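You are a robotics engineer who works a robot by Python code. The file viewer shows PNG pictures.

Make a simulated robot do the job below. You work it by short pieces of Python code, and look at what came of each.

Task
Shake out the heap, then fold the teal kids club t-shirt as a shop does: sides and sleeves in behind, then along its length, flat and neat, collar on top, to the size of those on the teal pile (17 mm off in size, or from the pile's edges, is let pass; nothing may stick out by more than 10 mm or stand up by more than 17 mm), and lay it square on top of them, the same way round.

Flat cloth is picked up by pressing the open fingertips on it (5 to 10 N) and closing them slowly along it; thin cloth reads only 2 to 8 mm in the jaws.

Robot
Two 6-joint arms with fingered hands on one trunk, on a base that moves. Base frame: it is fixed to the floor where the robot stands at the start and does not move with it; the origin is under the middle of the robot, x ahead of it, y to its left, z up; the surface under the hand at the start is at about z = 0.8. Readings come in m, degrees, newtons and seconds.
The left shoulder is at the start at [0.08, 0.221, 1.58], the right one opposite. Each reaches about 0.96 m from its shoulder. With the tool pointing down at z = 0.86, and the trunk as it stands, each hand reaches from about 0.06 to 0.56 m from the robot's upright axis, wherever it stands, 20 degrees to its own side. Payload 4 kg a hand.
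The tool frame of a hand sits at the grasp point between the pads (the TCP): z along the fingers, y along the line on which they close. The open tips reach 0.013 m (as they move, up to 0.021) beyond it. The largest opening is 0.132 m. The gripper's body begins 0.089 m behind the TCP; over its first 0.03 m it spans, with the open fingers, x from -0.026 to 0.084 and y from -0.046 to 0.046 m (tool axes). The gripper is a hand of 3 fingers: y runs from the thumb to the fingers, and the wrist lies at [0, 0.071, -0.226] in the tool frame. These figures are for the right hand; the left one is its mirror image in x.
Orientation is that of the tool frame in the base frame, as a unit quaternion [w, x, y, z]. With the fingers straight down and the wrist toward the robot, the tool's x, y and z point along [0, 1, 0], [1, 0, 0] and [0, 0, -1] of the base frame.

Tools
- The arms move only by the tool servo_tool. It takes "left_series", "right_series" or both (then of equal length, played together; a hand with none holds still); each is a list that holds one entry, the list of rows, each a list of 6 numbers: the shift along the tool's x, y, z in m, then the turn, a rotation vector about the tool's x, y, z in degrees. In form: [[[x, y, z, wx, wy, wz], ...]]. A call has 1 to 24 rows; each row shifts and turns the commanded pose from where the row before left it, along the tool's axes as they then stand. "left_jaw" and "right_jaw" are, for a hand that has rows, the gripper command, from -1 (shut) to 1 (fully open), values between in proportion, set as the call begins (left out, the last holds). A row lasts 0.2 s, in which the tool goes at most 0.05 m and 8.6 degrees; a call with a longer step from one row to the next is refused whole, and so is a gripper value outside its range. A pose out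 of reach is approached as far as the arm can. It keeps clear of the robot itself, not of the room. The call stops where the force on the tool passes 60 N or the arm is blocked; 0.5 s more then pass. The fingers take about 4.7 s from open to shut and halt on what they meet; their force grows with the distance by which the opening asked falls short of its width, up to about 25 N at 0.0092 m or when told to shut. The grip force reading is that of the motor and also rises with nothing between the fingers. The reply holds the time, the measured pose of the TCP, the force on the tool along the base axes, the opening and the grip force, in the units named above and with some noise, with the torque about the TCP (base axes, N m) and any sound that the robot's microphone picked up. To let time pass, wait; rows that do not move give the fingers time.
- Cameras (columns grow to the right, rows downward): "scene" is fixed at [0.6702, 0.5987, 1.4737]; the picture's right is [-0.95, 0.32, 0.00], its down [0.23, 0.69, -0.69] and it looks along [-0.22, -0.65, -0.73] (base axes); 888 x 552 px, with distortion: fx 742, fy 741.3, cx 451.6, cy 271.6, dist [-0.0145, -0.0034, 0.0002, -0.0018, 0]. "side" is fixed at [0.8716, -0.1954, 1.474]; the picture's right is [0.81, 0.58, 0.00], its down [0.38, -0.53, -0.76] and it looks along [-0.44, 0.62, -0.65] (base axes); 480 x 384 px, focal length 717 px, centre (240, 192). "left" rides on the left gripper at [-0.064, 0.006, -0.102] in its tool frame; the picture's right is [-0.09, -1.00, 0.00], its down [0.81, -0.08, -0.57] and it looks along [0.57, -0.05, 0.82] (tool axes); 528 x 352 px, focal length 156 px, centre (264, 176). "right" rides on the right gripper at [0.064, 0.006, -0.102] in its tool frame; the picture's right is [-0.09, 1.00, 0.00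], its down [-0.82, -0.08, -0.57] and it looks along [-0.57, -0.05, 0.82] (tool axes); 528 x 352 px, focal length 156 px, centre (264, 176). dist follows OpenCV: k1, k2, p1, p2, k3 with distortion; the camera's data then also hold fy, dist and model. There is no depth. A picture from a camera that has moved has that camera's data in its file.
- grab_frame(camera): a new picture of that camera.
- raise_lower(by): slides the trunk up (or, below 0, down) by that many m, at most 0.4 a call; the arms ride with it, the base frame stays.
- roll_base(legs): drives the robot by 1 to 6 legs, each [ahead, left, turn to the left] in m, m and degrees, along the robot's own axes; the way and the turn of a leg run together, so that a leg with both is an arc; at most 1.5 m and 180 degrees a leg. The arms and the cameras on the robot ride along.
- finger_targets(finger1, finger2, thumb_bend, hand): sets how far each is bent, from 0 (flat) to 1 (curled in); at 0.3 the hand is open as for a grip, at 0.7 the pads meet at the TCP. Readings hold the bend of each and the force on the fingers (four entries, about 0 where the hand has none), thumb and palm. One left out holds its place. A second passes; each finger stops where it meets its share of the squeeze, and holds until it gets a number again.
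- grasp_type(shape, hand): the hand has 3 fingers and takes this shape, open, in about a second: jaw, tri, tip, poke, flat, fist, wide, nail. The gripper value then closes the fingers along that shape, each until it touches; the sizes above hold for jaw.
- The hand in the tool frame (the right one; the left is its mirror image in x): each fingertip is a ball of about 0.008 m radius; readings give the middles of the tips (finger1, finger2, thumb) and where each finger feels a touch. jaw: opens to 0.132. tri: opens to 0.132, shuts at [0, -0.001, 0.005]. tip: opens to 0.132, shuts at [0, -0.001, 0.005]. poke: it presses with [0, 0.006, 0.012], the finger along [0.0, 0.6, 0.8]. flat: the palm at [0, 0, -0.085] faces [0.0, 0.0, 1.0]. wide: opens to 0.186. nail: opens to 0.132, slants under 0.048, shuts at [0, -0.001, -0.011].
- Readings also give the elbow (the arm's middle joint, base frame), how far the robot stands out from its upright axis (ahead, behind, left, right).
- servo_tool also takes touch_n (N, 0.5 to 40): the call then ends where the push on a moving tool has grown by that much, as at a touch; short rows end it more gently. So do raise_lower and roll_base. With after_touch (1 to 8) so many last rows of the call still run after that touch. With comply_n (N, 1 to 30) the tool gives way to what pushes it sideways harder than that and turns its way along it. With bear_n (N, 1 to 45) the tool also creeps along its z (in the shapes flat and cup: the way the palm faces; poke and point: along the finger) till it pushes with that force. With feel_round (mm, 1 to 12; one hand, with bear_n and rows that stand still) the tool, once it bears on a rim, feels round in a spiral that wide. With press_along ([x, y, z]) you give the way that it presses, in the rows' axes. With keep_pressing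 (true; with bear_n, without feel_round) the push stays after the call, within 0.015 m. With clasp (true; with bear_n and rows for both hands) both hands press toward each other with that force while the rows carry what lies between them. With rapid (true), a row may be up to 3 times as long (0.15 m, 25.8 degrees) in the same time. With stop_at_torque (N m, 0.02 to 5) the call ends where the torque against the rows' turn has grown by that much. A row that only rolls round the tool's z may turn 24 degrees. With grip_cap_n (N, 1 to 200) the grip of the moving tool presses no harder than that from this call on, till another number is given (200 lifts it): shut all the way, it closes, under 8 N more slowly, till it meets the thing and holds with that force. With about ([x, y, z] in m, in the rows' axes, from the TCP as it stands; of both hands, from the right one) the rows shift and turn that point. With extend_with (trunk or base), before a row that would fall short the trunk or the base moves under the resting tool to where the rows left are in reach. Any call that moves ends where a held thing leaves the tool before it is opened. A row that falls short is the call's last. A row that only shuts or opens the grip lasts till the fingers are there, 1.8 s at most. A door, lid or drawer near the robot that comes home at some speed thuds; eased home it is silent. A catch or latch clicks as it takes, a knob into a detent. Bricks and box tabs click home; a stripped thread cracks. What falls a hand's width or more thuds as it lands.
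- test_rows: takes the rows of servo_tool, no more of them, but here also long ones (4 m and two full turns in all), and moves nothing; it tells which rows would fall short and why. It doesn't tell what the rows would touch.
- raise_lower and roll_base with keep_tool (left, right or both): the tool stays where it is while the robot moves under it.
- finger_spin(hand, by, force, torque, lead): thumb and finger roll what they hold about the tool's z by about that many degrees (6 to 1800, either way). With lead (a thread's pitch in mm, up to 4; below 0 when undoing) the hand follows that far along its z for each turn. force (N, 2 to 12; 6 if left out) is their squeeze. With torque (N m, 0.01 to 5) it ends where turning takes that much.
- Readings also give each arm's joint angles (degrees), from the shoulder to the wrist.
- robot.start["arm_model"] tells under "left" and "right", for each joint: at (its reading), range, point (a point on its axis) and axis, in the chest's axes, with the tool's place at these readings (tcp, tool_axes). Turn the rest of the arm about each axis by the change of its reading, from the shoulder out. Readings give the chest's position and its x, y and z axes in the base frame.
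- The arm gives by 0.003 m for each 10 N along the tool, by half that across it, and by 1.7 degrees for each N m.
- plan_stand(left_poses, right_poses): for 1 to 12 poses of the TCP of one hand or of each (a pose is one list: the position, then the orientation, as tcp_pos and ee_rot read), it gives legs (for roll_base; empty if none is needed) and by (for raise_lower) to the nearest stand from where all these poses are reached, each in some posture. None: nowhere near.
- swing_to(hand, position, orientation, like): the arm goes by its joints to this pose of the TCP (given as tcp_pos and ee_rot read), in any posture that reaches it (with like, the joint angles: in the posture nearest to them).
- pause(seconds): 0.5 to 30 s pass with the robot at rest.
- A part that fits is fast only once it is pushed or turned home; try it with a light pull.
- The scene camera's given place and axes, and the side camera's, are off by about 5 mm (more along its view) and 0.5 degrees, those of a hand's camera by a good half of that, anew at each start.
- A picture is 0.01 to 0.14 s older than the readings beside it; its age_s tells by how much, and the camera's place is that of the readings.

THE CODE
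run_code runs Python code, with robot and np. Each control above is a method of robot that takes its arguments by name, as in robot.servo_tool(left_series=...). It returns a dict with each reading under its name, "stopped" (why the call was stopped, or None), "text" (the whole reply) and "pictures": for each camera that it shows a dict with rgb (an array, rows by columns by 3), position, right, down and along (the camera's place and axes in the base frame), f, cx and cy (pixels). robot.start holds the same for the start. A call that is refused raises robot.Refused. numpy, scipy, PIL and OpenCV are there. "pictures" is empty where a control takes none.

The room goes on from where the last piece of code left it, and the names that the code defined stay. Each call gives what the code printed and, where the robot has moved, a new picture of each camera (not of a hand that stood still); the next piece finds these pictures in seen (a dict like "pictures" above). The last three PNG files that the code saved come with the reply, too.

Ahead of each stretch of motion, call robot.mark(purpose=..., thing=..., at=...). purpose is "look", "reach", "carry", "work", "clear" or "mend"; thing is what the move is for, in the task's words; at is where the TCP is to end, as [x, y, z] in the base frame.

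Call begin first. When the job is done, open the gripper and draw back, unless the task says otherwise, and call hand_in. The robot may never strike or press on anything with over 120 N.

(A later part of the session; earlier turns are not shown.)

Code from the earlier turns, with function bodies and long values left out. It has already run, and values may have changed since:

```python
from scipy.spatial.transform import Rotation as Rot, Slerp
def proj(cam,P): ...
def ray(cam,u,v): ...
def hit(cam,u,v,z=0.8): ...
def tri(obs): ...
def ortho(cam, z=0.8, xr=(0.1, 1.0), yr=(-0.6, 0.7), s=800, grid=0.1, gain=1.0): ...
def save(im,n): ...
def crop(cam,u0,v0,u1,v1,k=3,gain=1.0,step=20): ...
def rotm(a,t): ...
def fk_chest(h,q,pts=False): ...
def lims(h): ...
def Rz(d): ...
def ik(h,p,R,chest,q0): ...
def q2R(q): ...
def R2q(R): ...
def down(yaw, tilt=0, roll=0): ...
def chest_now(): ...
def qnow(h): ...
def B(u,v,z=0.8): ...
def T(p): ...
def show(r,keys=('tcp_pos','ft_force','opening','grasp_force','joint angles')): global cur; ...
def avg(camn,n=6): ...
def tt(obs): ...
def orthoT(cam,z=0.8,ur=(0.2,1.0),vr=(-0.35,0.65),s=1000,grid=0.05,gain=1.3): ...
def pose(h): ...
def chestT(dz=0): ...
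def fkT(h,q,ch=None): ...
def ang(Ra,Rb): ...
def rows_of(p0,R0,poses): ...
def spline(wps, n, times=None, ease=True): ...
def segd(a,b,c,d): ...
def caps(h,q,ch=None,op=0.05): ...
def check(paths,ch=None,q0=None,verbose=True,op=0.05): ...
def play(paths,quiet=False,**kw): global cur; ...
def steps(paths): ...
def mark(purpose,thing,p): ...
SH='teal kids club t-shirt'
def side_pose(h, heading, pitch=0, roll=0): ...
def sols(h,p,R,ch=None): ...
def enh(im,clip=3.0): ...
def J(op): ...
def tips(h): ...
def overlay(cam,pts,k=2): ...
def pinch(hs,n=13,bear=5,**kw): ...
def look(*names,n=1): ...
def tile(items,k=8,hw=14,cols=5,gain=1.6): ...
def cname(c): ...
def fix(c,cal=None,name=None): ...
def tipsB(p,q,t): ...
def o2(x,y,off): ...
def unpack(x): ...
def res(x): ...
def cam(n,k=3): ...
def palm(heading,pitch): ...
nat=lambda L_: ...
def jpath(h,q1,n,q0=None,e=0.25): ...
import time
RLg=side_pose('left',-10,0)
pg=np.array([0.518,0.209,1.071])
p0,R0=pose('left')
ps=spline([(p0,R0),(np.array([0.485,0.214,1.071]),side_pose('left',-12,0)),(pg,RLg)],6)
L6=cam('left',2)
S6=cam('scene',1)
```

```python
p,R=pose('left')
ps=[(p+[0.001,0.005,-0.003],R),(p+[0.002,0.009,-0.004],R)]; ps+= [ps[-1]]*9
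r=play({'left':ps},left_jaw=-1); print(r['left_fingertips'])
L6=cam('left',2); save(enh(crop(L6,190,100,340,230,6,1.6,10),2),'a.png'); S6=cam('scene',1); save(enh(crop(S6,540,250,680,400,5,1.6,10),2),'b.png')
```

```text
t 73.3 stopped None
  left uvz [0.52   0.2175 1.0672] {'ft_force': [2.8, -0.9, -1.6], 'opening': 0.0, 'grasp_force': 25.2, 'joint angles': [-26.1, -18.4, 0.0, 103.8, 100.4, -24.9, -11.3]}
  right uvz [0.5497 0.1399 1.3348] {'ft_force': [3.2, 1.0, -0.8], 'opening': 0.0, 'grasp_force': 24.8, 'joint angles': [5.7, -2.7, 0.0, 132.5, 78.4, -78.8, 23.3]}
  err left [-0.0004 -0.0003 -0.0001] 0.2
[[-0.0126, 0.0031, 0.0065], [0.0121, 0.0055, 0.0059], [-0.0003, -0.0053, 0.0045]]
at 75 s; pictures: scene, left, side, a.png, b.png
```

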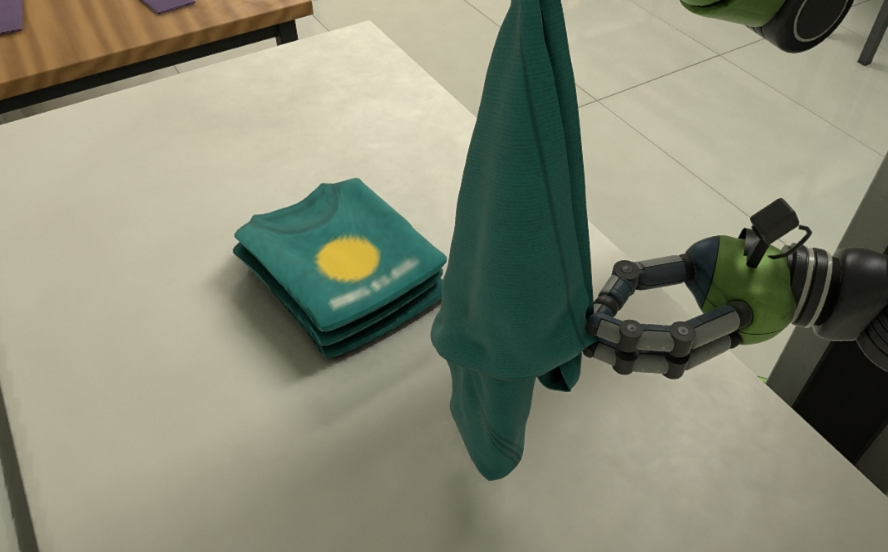

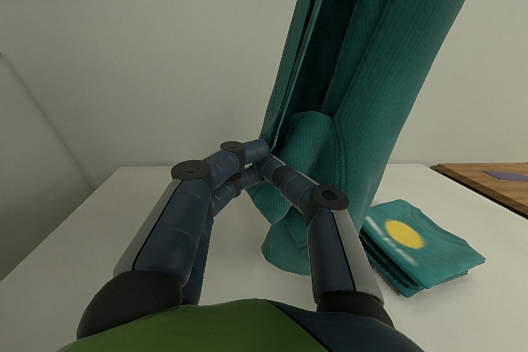

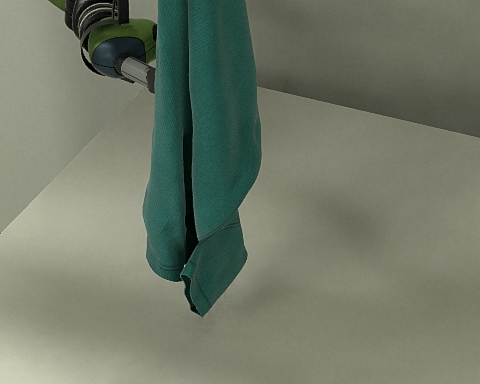

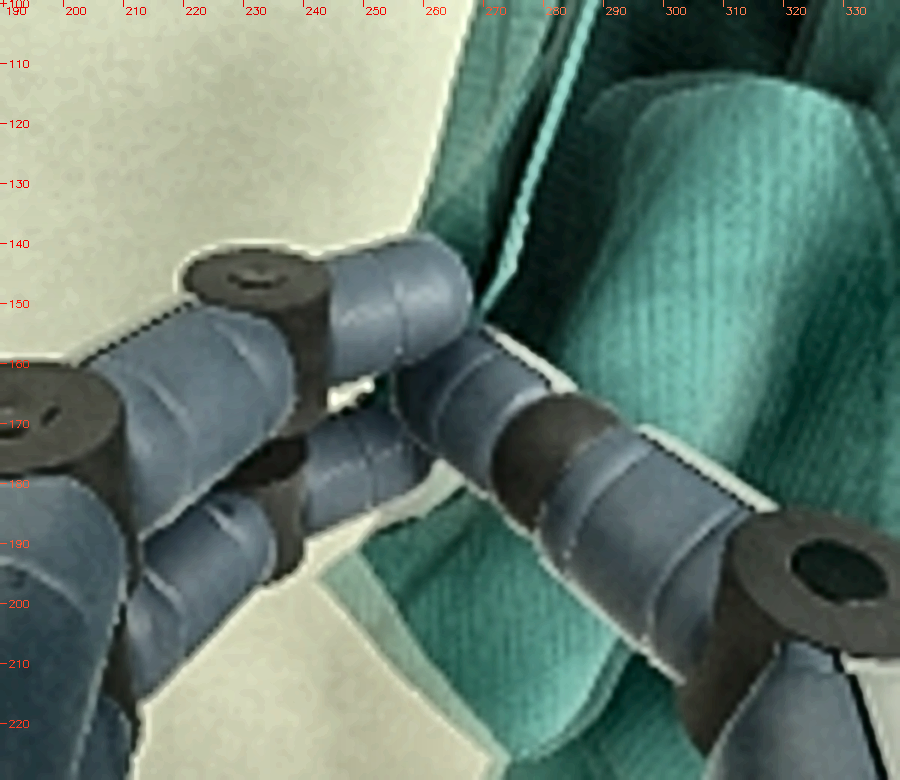

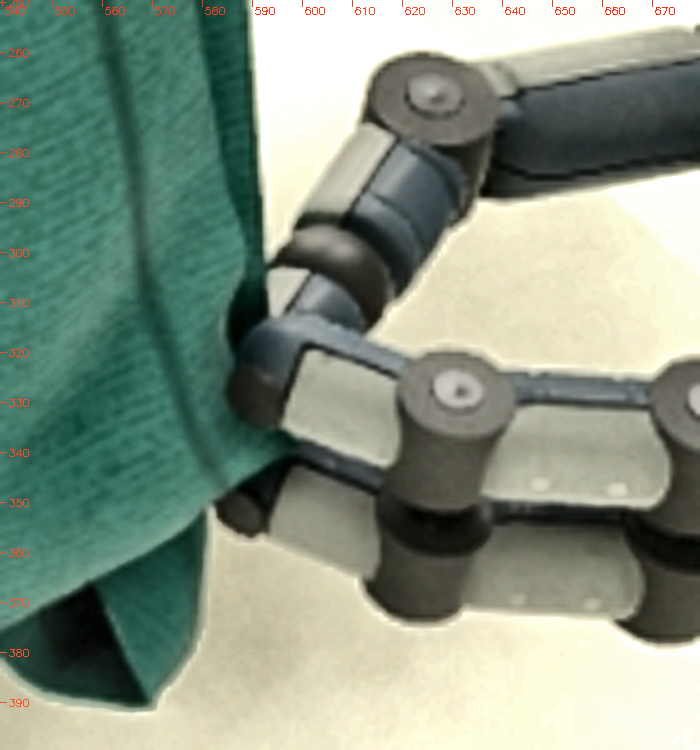

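```python
pl0,Rl0=pose('left'); pr0,Rr0=pose('right')
print(np.linalg.norm(pl0-pr0))
n=20
pr=spline([(pr0,Rr0),(np.array([0.66,0.137,1.29]),side_pose('right',40,-5,-15))],n)
Rl1=side_pose('left',-40,-5,15); sl=Slerp([0,1],Rot.from_matrix([Rl0,Rl1]))
d0=pl0-pr0; d0n=d0/np.linalg.norm(d0); d1=np.array([0,1.,0]); om=np.arccos(d0n@d1); pl=[]
for i,(p,R) in enumerate(pr):
    s=(i+1)/n; s=s-0.35*np.sin(2*np.pi*s)/(2*np.pi)
    d=(np.sin((1-s)*om)*d0n+np.sin(s*om)*d1)/np.sin(om)
    pl.append((p+d*(np.linalg.norm(d0)-0.016*min(1,4*s)),sl(min(s,1)).as_matrix()))
paths={'left':pl,'right':pr}; steps(paths); Q=check(paths,op=0); print(max(fkT('left',q_)[2][4][1] for q_ in Q['left']))
mark('work','shake out the heap',pl[-1][0])
r=play(paths)
```

```text
0.28020542464413506
left 20 max step 0.0225 2.23
right 20 max step 0.008 0.74
left maxerr 0.0000 at 7 qmin [ -22.  -18.   98.   86. -100.   -9.] qmax [ 19.  20. 107.  97. -30.  13.] maxdq 6.0 end [  19.   20.   98.   89. -100.   13.]
right maxerr 0.0000 at 10 qmin [  6.  -2. 104.  78. -89.  15.] qmax [  7.  16. 131.  83. -79.  23.] maxdq 1.9 end [  7.  16. 104.  83. -89.  15.]
arm gap [0.181 0.    4.    3.   ]
0.5989812269934858
t 80.3 stopped None
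  left uvz [0.6599 0.4006 1.2907] {'ft_force': [1.6, -0.5, -1.0], 'opening': 0.0, 'grasp_force': 25.2, 'joint angles': [19.3, 19.2, 0.0, 100.0, 88.7, -100.2, 13.6]}
  right uvz [0.6603 0.1371 1.2895] {'ft_force': [2.8, 0.7, -0.6], 'opening': 0.0, 'grasp_force': 25.1, 'joint angles': [7.7, 15.1, 0.0, 105.6, 82.7, -89.1, 16.0]}
  err left [-0.0001 -0.0006  0.0007] 0.5
  err right [ 0.0003  0.0001 -0.0005] 0.4
at 81 s; pictures: scene, right, left, side
```

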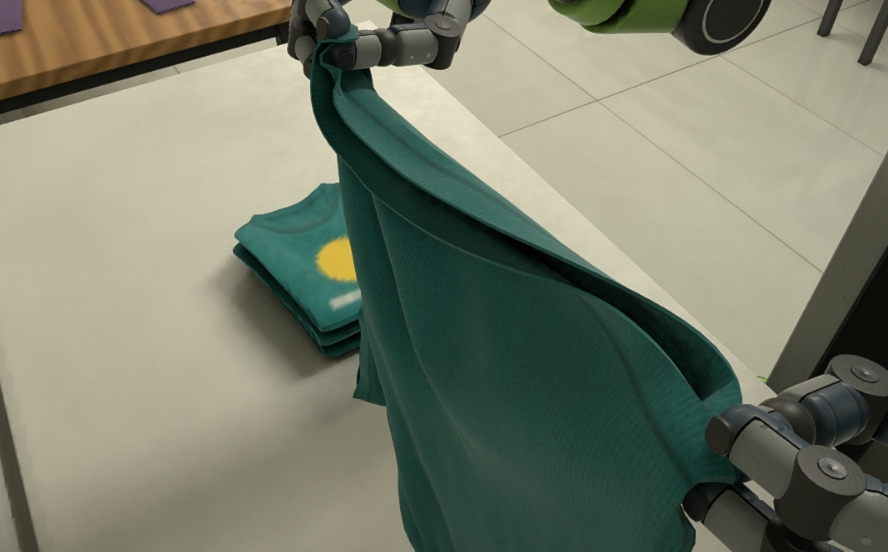

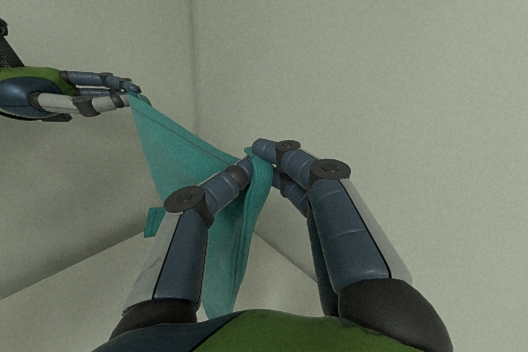

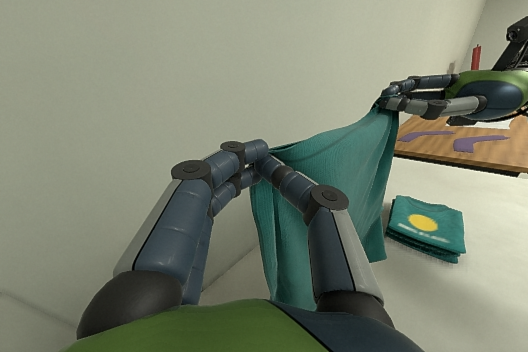

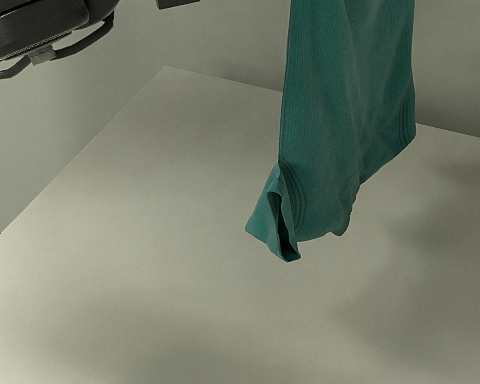

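```python
pl0,Rl0=pose('left'); pr0,Rr0=pose('right')
off=[(0,0,0),(0,0,0),(0.025,0,0.09),(0.025,0,0.09),(0,0,0),(0,0,0),(0.025,0,0.09),(0.025,0,0.09),(0,0,0),(0,0,0),(0.025,0,0.09),(0.025,0,0.09),(0,0,0),(0,0,0),(0,0,0)]
w=[0.004]+[0.0075]*14
paths={'left':[(pl0+np.array(o)+[0,a,0],Rl0) for o,a in zip(off,w)],'right':[(pr0+np.array(o)-[0,a,0],Rr0) for o,a in zip(off,w)]}
Q=check(paths,op=0); print(max(fkT('left',q_)[2][4][1] for q_ in Q['left']), fkT('left',Q['left'][2])[2][4])
mark('work','shake out the '+SH,pl0)
r=play(paths,rapid=True)
time.sleep(3)
S7,D7,L7,R7=cam('scene',1),cam('side',1),cam('left',1),cam('right',1)
save(np.hstack([enh(crop(L7,230,90,430,330,3,1.5),2),enh(crop(R7,110,80,310,320,3,1.5),2)]),'a.png'); save(enh(crop(D7,220,40,440,290,4,1.6),2),'b.png')
```

```text
left maxerr 0.0000 at 1 qmin [  19.   20.   98.   89. -101.   13.] qmax [  20.   30.  100.   90. -100.   24.] maxdq 11.1 end [  20.   20.   98.   89. -101.   13.]
right maxerr 0.0000 at 1 qmin [  8.  16. 104.  83. -91.  15.] qmax [  8.  26. 106.  83. -89.  27.] maxdq 11.5 end [  8.  16. 104.  83. -90.  15.]
arm gap [0.235 0.    6.    6.   ]
0.6060168236013775 [0.55567372 0.60601283 1.38102185]
t 85.8 stopped None
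  left uvz [0.6591 0.4074 1.2914] {'ft_force': [1.6, -1.1, -1.2], 'opening': 0.0, 'grasp_force': 25.2, 'joint angles': [20.1, 19.4, 0.0, 99.6, 89.2, -100.8, 13.3]}
  right uvz [0.66   0.13   1.2902] {'ft_force': [3.3, 1.3, -0.4], 'opening': 0.0, 'grasp_force': 25.0, 'joint angles': [8.6, 15.2, 0.0, 105.5, 83.2, -89.9, 15.9]}
  err left [-0.0008 -0.0007  0.0007] 0.2
  err right [-0.0003  0.0004  0.0007] 0.0
at 93 s; pictures: scene, right, left, side, a.png, b.png
```

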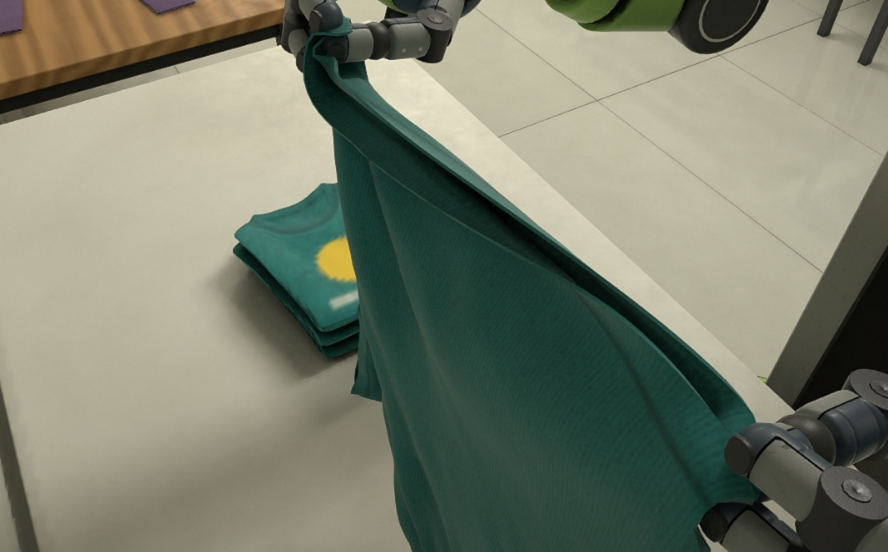

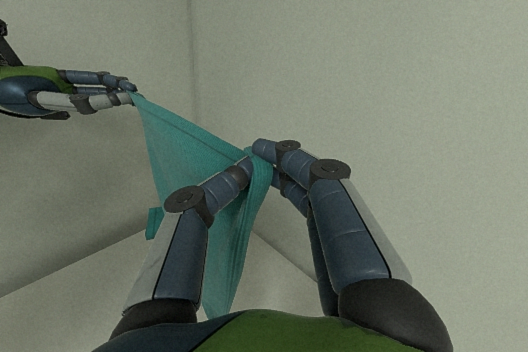

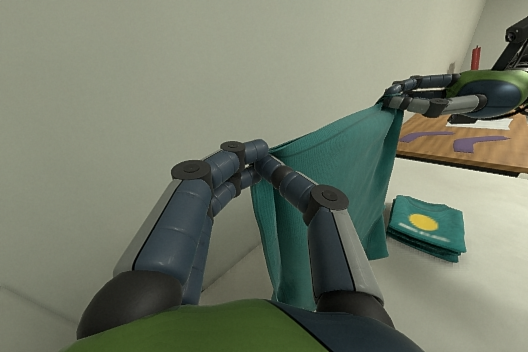

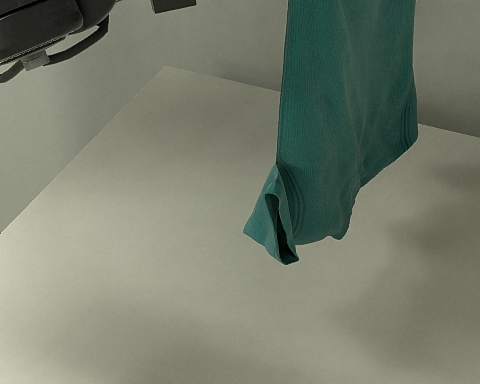

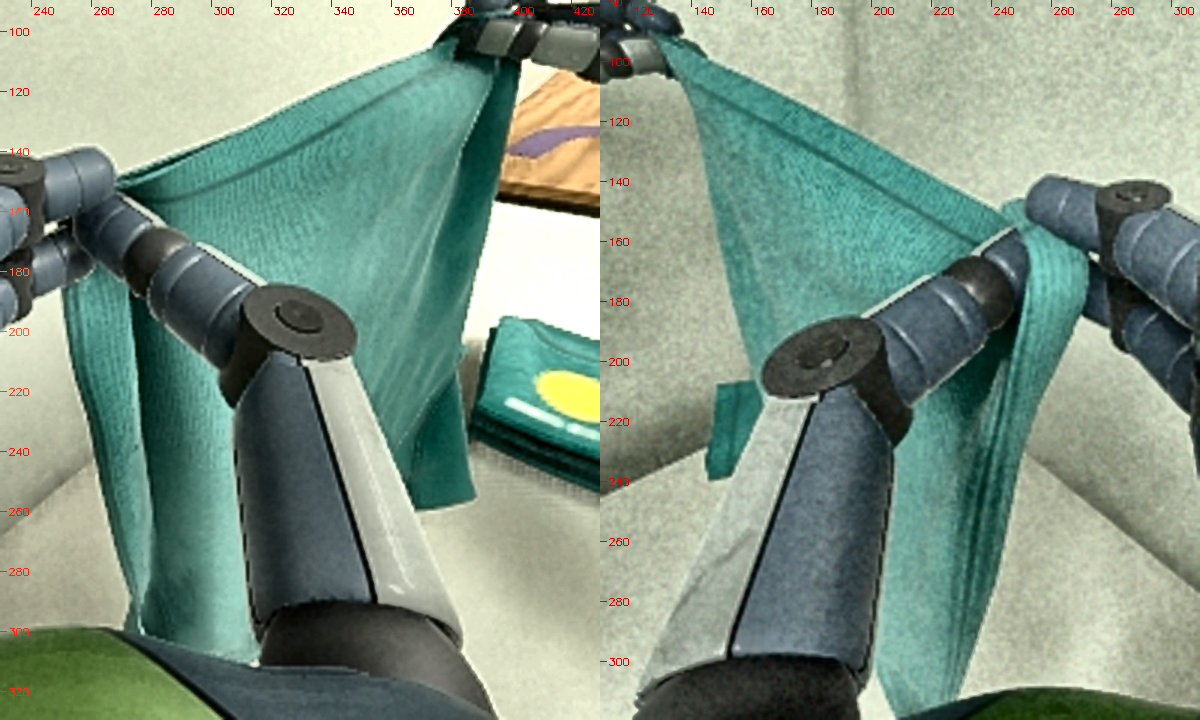

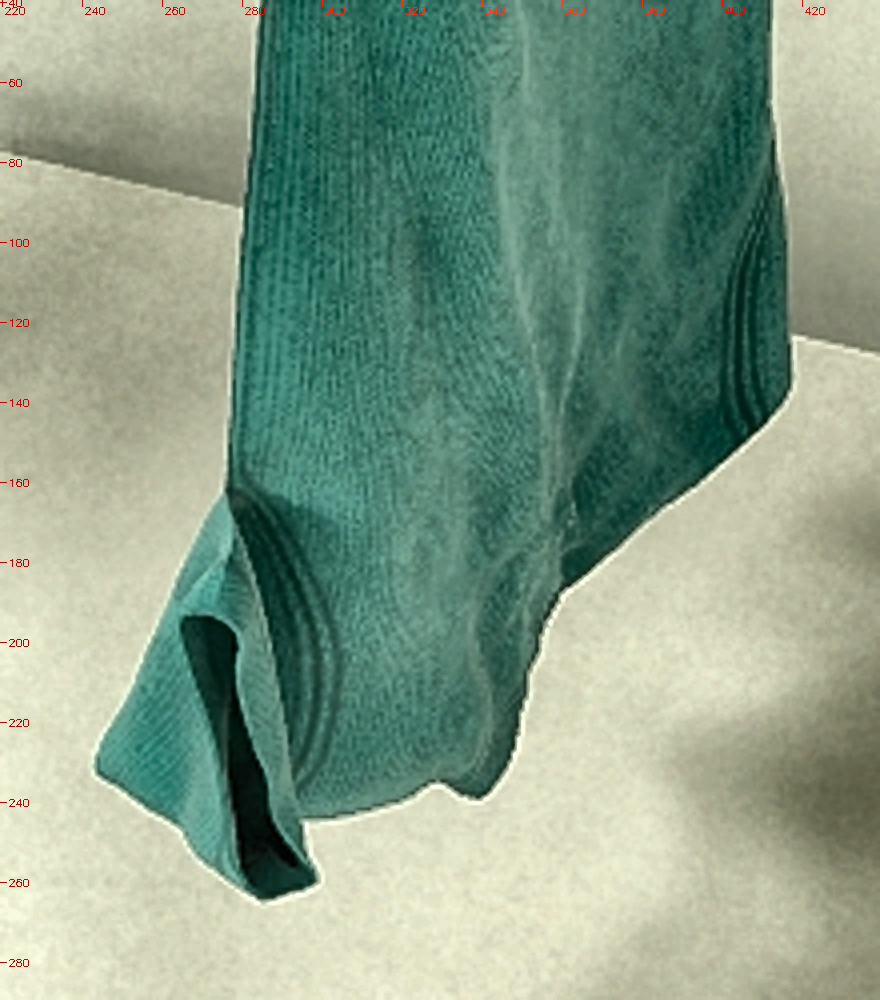

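```python
pl0,Rl0=pose('left'); pr0,Rr0=pose('right')
vc=0.268; hw=0.1385
def two(wl,wr,n,times=None,ease=True): return {'left':spline(wl,n,times,ease),'right':spline(wr,n,times,ease)}
RlE=palm(-15,58); RrE=palm(60,58)
def mid(Ra,Rb,s): return Slerp([0,1],Rot.from_matrix([Ra,Rb]))(s).as_matrix()
key=[(0.775,1.235,0.1),(0.735,1.15,0.25),(0.56,0.985,0.6),(0.40,0.865,0.95),(0.335,0.828,1)]
wl=[(pl0,Rl0)]+[(np.array([u,vc+hw,z]),mid(Rl0,RlE,s)) for u,z,s in key]
wr=[(pr0,Rr0)]+[(np.array([u,vc-hw,z]),mid(Rr0,RrE,s)) for u,z,s in key]
full=two(wl,wr,32,times=[0,1.7,2.9,5.3,7.3,8.3])
steps(full); Q=check(full,op=0); print(max(fkT('left',q_)[2][4][1] for q_ in Q['left']))
print(np.array([p for p,R in full['left']]).round(3)[:,[0,2]].T)
```

```text
left 32 max step 0.0373 4.86
right 32 max step 0.0373 5.74
left maxerr 0.0000 at 13 qmin [  -5.  -26.   66.   -1. -109.  -19.] qmax [ 19.  37. 107.  88. -89.  11.] maxdq 5.5 end [ -5. -26. 107.  -1. -89. -11.]
right maxerr 0.0000 at 12 qmin [ -20.  -21.   67.   -5. -107.  -46.] qmax [  8.  35. 104.  82. -89.  14.] maxdq 5.6 end [-20. -21. 104.  -5. -89. -39.]
arm gap [ 0.196 31.     4.     4.   ]
0.6056750876440884
[[0.68  0.699 0.717 0.734 0.748 0.761 0.77  0.775 0.774 0.766 0.755 0.74
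  0.725 0.704 0.68  0.653 0.625 0.596 0.569 0.543 0.518 0.493 0.469 0.447
  0.427 0.409 0.394 0.38  0.368 0.356 0.345 0.335]
 [1.289 1.286 1.281 1.275 1.268 1.26  1.25  1.239 1.225 1.206 1.183 1.158
  1.135 1.111 1.087 1.062 1.038 1.015 0.992 0.971 0.95  0.931 0.913 0.897
  0.883 0.871 0.861 0.853 0.845 0.839 0.833 0.828]]
at 93 s; pictures: none, as the robot has not moved
```

```python
mark('work','lay the '+SH+' flat, face down',full['left'][-1][0])
r=play({h:v[:8] for h,v in full.items()},quiet=True)
r=play({h:v[8:] for h,v in full.items()})
S8,D8,L8,R8=cam('scene',2),cam('side',2),cam('left',2),cam('right',2)
save(np.hstack([orthoT(S8,0.803,(0.25,0.85),(-0.05,0.6),1000),orthoT(D8,0.803,(0.25,0.85),(-0.05,0.6),1000,gain=1.6)]),'a.png')
```

```text
err left [ 0.0006 -0.0002 -0.0005] 0.1
  err right [0.0003 0.0003 0.    ] 0.6
t 102.5 stopped None
  left uvz [0.3356 0.4056 0.8277] {'ft_force': [0.5, -1.8, 0.1], 'opening': 0.0, 'grasp_force': 25.3, 'joint angles': [-4.9, -26.5, 0.0, 107.4, -1.2, -88.5, -10.3]}
  right uvz [0.3349 0.1294 0.8283] {'ft_force': [1.2, 2.0, 0.5], 'opening': 0.0, 'grasp_force': 24.6, 'joint angles': [-19.9, -20.8, 0.0, 103.8, -5.1, -89.3, -39.0]}
  err left [ 0.0006 -0.0009 -0.0003] 0.3
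  err right [-0.0001 -0.0001  0.0003] 0.3
at 103 s; pictures: scene, right, left, side, a.png
```

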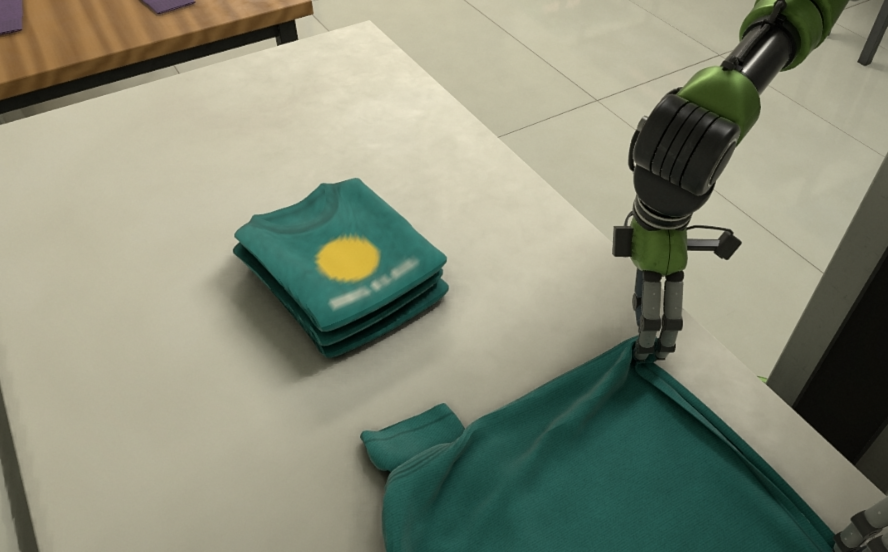

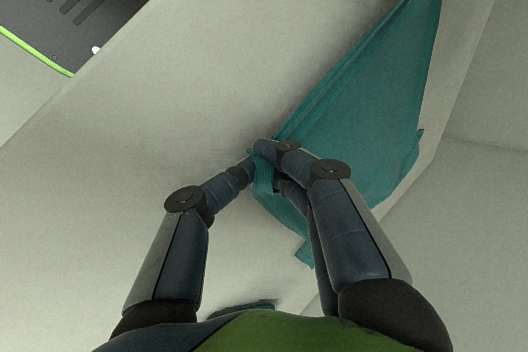

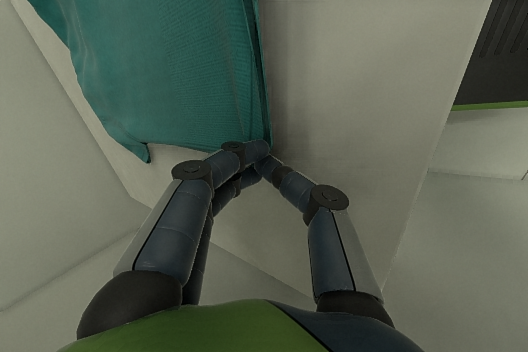

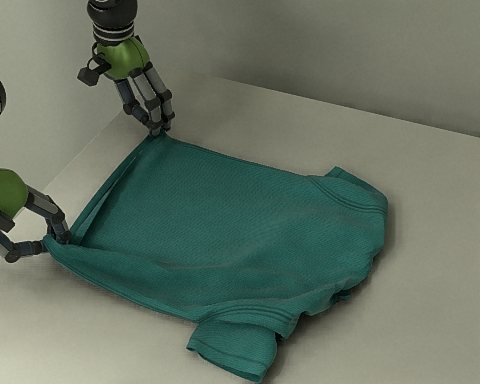

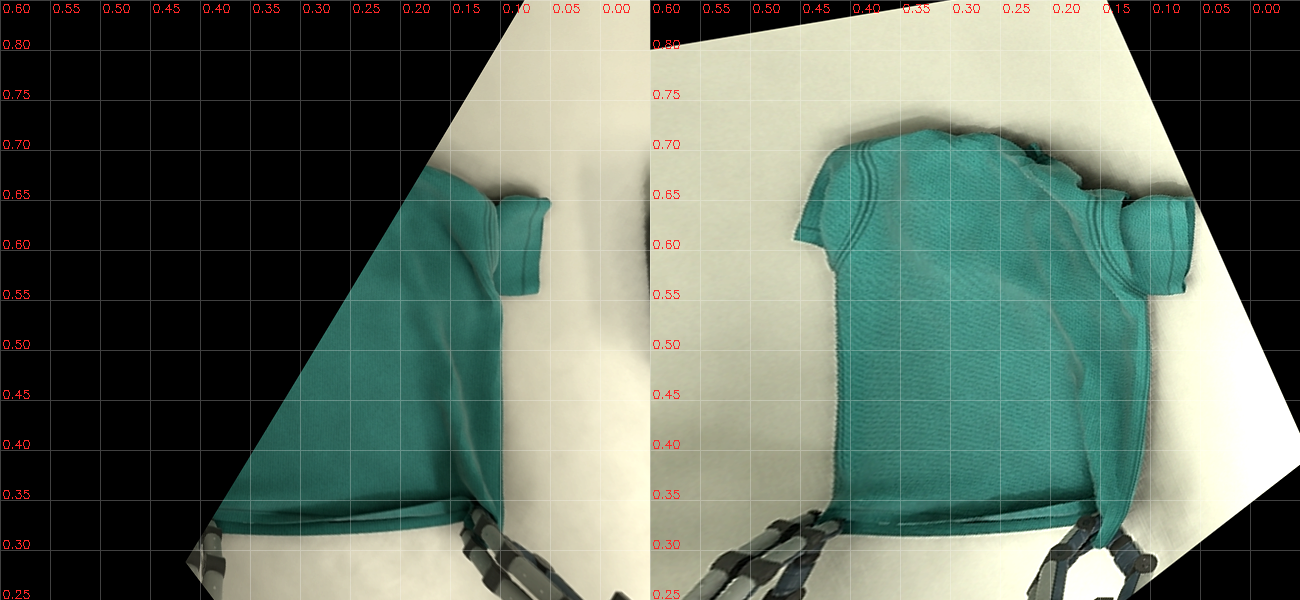

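```python
D8=cam('side',5)
save(enh(crop(D8,30,110,410,384,3,1.7),2),'a.png'); save(enh(crop(S8,560,300,888,552,4,1.5),2),'b.png'); save(enh(crop(S8,340,380,540,552,5,1.5),2),'c.png')
```

```text
at 103 s; pictures: a.png, b.png, c.png
```

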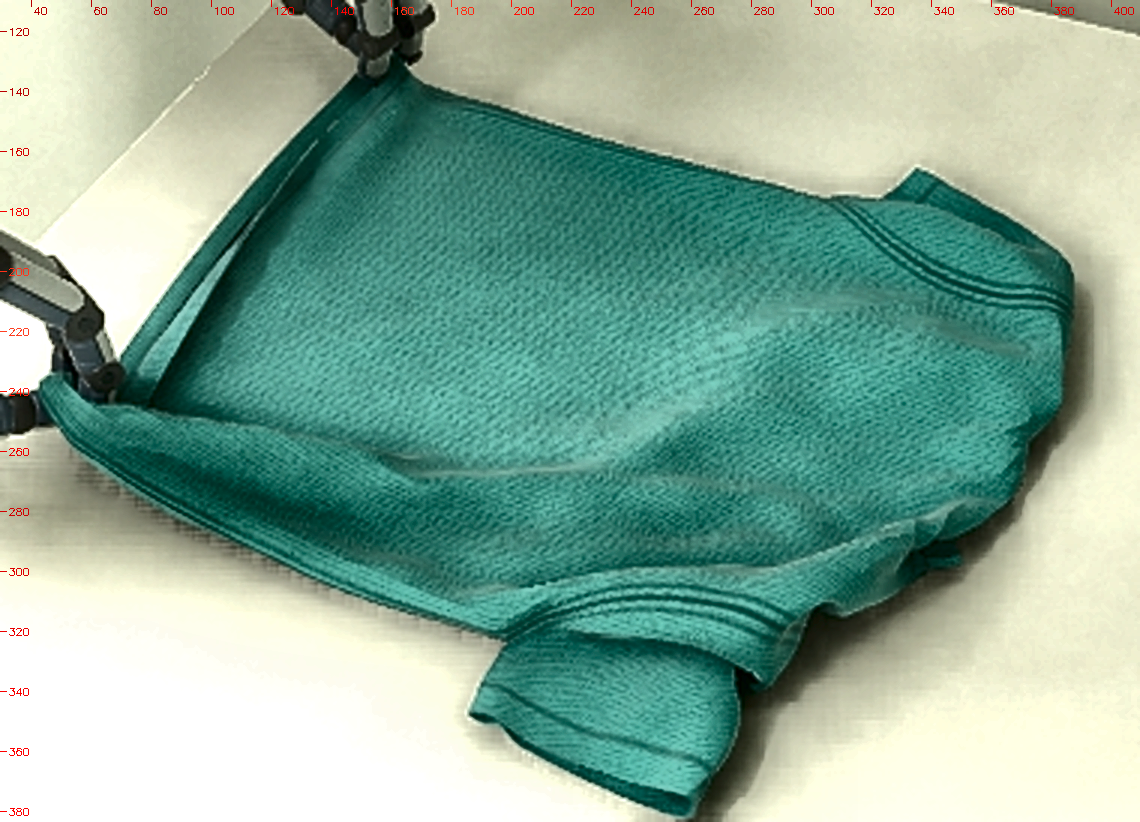

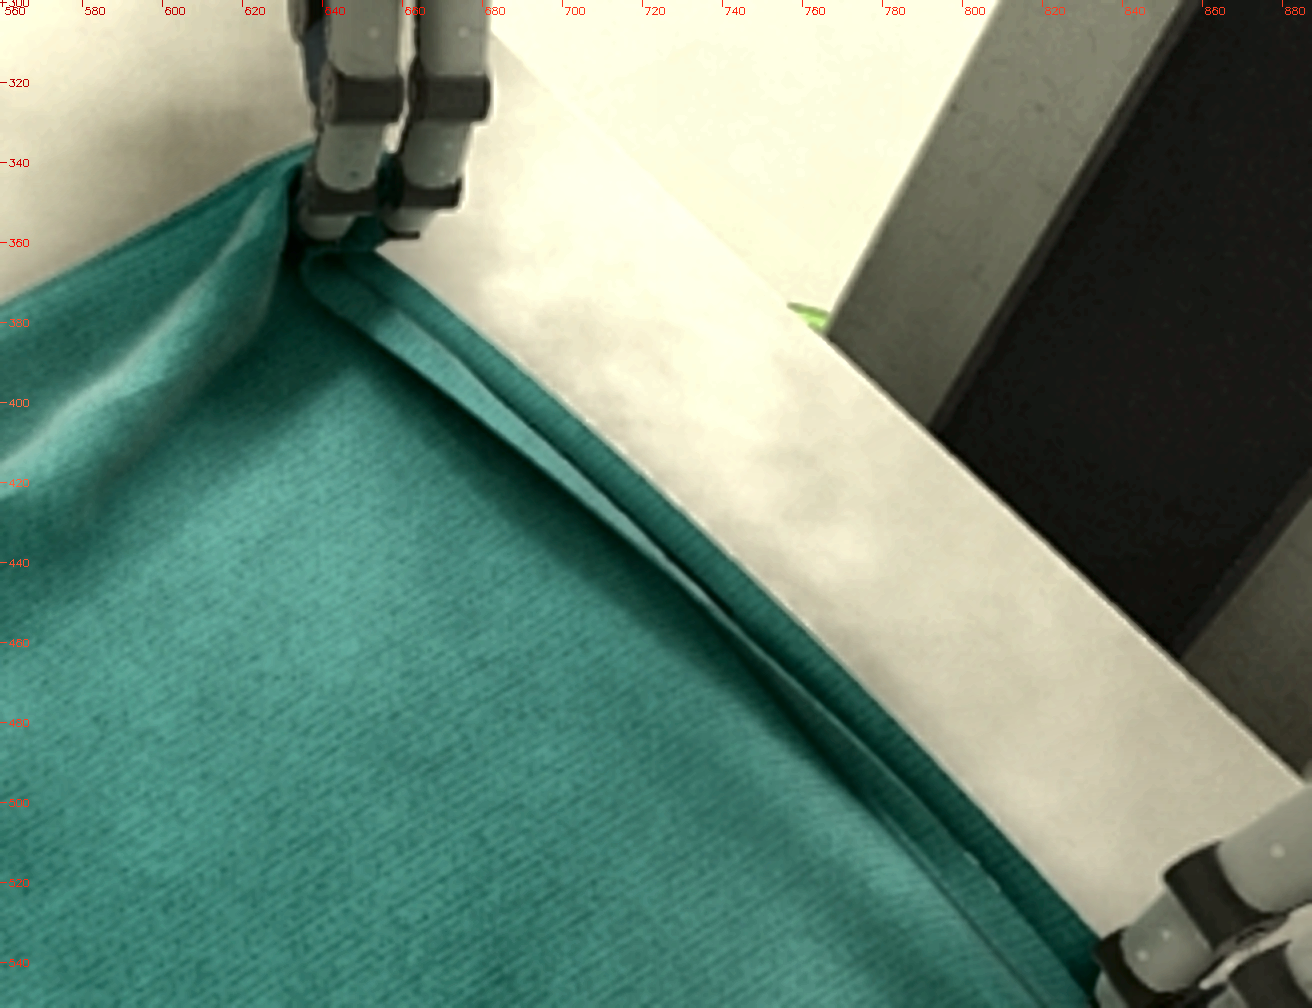

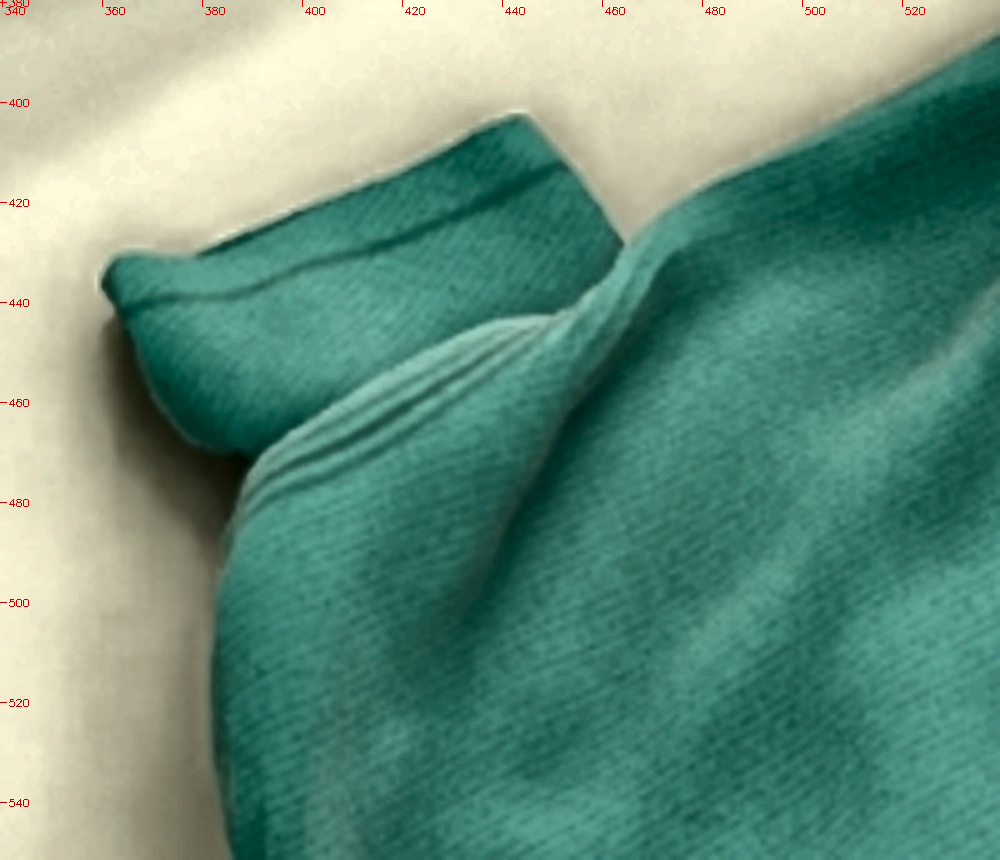

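```python
pl0,Rl0=pose('left'); pr0,Rr0=pose('right')
def hv(a): return np.array([np.cos(np.radians(a)),np.sin(np.radians(a)),0])
UP=np.array([0,0,1.])
rel=two([(pl0,Rl0),(pl0+0.002*hv(150),Rl0),(pl0+0.028*hv(150)+0.012*UP,Rl0),(pl0+0.04*hv(150)+0.07*UP,Rl0)],
        [(pr0,Rr0),(pr0+0.004*hv(250),Rr0),(pr0+0.035*hv(245)+0.012*UP,Rr0),(pr0+0.05*hv(245)+0.07*UP,Rr0)],11,times=[0,4,8,11],ease=False)
steps(rel); Q=check(rel,op=0.03)
mark('clear','hem of the '+SH,rel['left'][-1][0])
r=play(rel,left_jaw=J(0.032),right_jaw=J(0.032))
S8,D8=cam('scene',2),cam('side',3)
save(np.hstack([orthoT(S8,0.803,(0.25,0.85),(-0.05,0.6),1000),orthoT(D8,0.803,(0.25,0.85),(-0.05,0.6),1000,gain=1.6)]),'a.png')
```

```text
left 11 max step 0.0258 0.0
right 11 max step 0.0259 0.0
left maxerr 0.0000 at 9 qmin [ -5. -33. 107.  -2. -97. -17.] qmax [  1. -26. 123.  -1. -89. -11.] maxdq 4.8 end [  1. -33. 123.  -2. -97. -17.]
right maxerr 0.0000 at 9 qmin [-20. -27. 103.  -6. -98. -50.] qmax [-10. -20. 119.  -5. -89. -39.] maxdq 4.7 end [-10. -27. 119.  -6. -98. -50.]
arm gap [0.192 0.    4.    5.   ]
t 106.7 stopped None
  left uvz [0.3005 0.4256 0.8977] {'ft_force': [0.1, -0.7, -0.4], 'opening': 0.0326, 'grasp_force': 0.1, 'joint angles': [1.0, -34.0, 0.0, 123.3, -2.1, -96.7, -16.5]}
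  right uvz [0.3142 0.0843 0.8984] {'ft_force': [1.1, 0.5, -0.3], 'opening': 0.0342, 'grasp_force': 0.1, 'joint angles': [-10.1, -27.2, 0.0, 119.9, -6.2, -97.8, -49.7]}
  err left [-0.0004 -0.      0.    ] 0.0
  err right [0.0004 0.0002 0.0001] 0.1
at 107 s; pictures: scene, right, left, side, a.png
```

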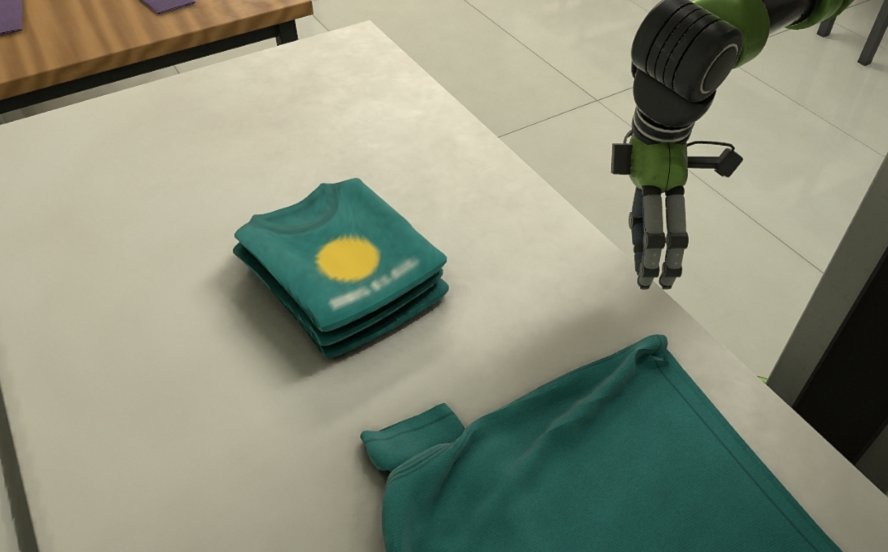

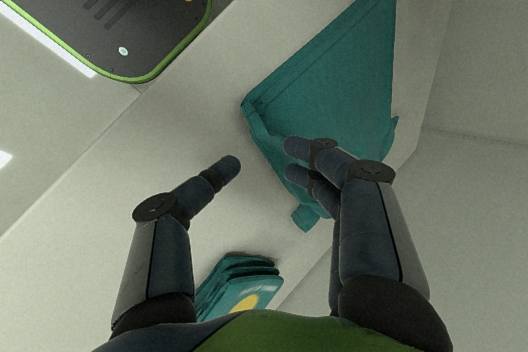

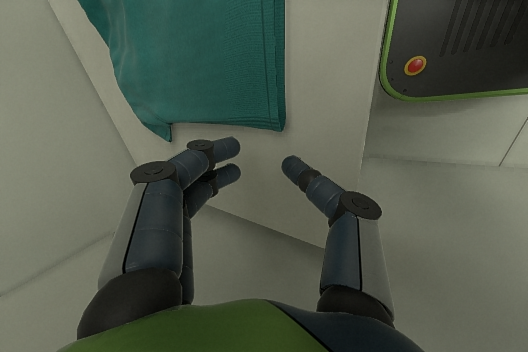

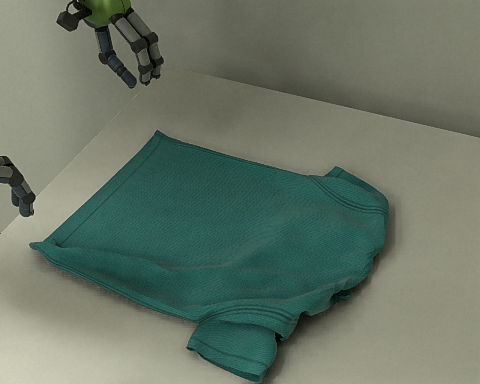

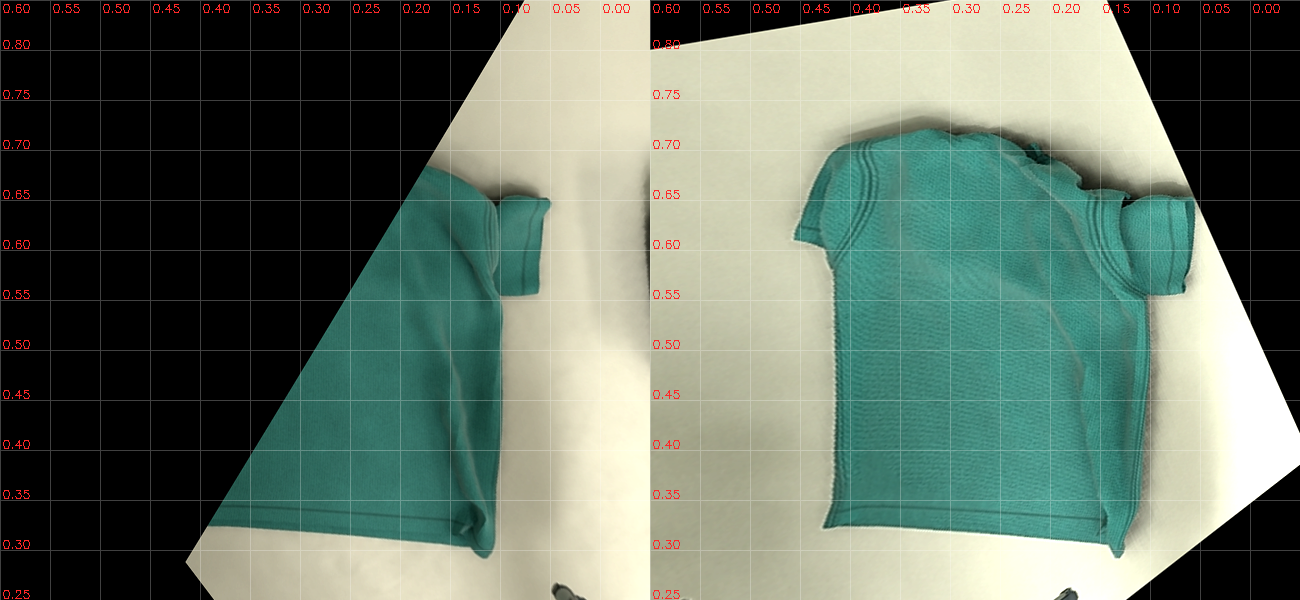

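```python
ch3=chestT(-0.09)
qL,e1=ik('left',[0.635,0.45,0.90],down(105),ch3,np.array([5,20,70,40,-70,110.]))
qR,e2=ik('right',[0.635,0.065,0.90],down(-115),ch3,np.array([0,20,70,40,-70,120.])); print(qL,qR,e1,e2)
paths={'left':jpath('left',qL,24,e=0.1),'right':jpath('right',qR,24,e=0.1)}
steps(paths); Q=check(paths,op=0.04); print(max(fkT('left',q_)[2][4][1] for q_ in Q['left']))
for h in paths: print(np.array([p for p,R in paths[h]])[::3].round(3).T)
```

```text
[  8.13801982  27.31094735  73.78973707  39.86445791 -94.56018541
 102.16572456] [ -0.22772457  23.80048805  79.40391165  35.54764312 -84.66165729
 118.26943963] 1.046471463919243e-09 3.3949775994287725e-10
left 24 max step 0.0179 5.76
right 24 max step 0.0229 8.26
left maxerr 0.0000 at 23 qmin [  2. -31.  74.  -1. -97. -12.] qmax [  8.  27. 121.  40. -95. 102.] maxdq 5.4 end [  8.  27.  74.  40. -95. 102.]
right maxerr 0.0000 at 23 qmin [-10. -25.  79.  -5. -97. -43.] qmax [ -0.  24. 118.  36. -85. 118.] maxdq 7.7 end [ -0.  24.  79.  36. -85. 118.]
arm gap [0.216 6.    4.    4.   ]
0.5182682147105135
[[0.318 0.37  0.421 0.471 0.517 0.557 0.591 0.619]
 [0.428 0.436 0.446 0.455 0.462 0.465 0.462 0.456]
 [0.895 0.888 0.885 0.887 0.895 0.912 0.935 0.966]]
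[[0.337 0.403 0.465 0.519 0.561 0.59  0.61  0.625]
 [0.086 0.085 0.074 0.058 0.043 0.035 0.039 0.052]
 [0.898 0.902 0.908 0.916 0.924 0.935 0.949 0.971]]
at 107 s; pictures: none, as the robot has not moved
```

```python
mark('reach','sleeves of the '+SH,[0.635,0.45,0.90])
r=play(paths,left_jaw=J(0.04),right_jaw=J(0.04),quiet=True)
r=robot.raise_lower(by=-0.09); show(r)
L9,R9=cam('left',4),cam('right',4)
save(np.hstack([orthoT(L9,0.805,(0.52,0.78),(0.28,0.54),2500,0.02,1.7),orthoT(R9,0.805,(0.52,0.78),(0.0,0.26),2500,0.02,1.7)]),'a.png')
save(enh(crop(L9,200,50,460,260,4,1.6),2),'b.png'); save(enh(crop(R9,80,50,340,260,4,1.6),2),'c.png')
```

```text
err left [ 0.0011 -0.0001 -0.0018] 0.4
  err right [ 0.0009  0.0004 -0.0003] 0.3
t 114.1 stopped None
  left uvz [0.636  0.4502 0.8993] {'ft_force': [0.2, -0.1, 0.4], 'opening': 0.0398, 'grasp_force': 0.0, 'joint angles': [8.1, 26.4, 0.0, 75.9, 39.8, -95.3, 102.9]}
  right uvz [0.6354 0.0653 0.8998] {'ft_force': [0.2, -0.1, 0.5], 'opening': 0.0414, 'grasp_force': 0.0, 'joint angles': [-0.2, 22.8, 0.0, 81.5, 35.5, -85.5, 118.5]}
at 114 s; pictures: scene, right, left, side, a.png, b.png, c.png
```

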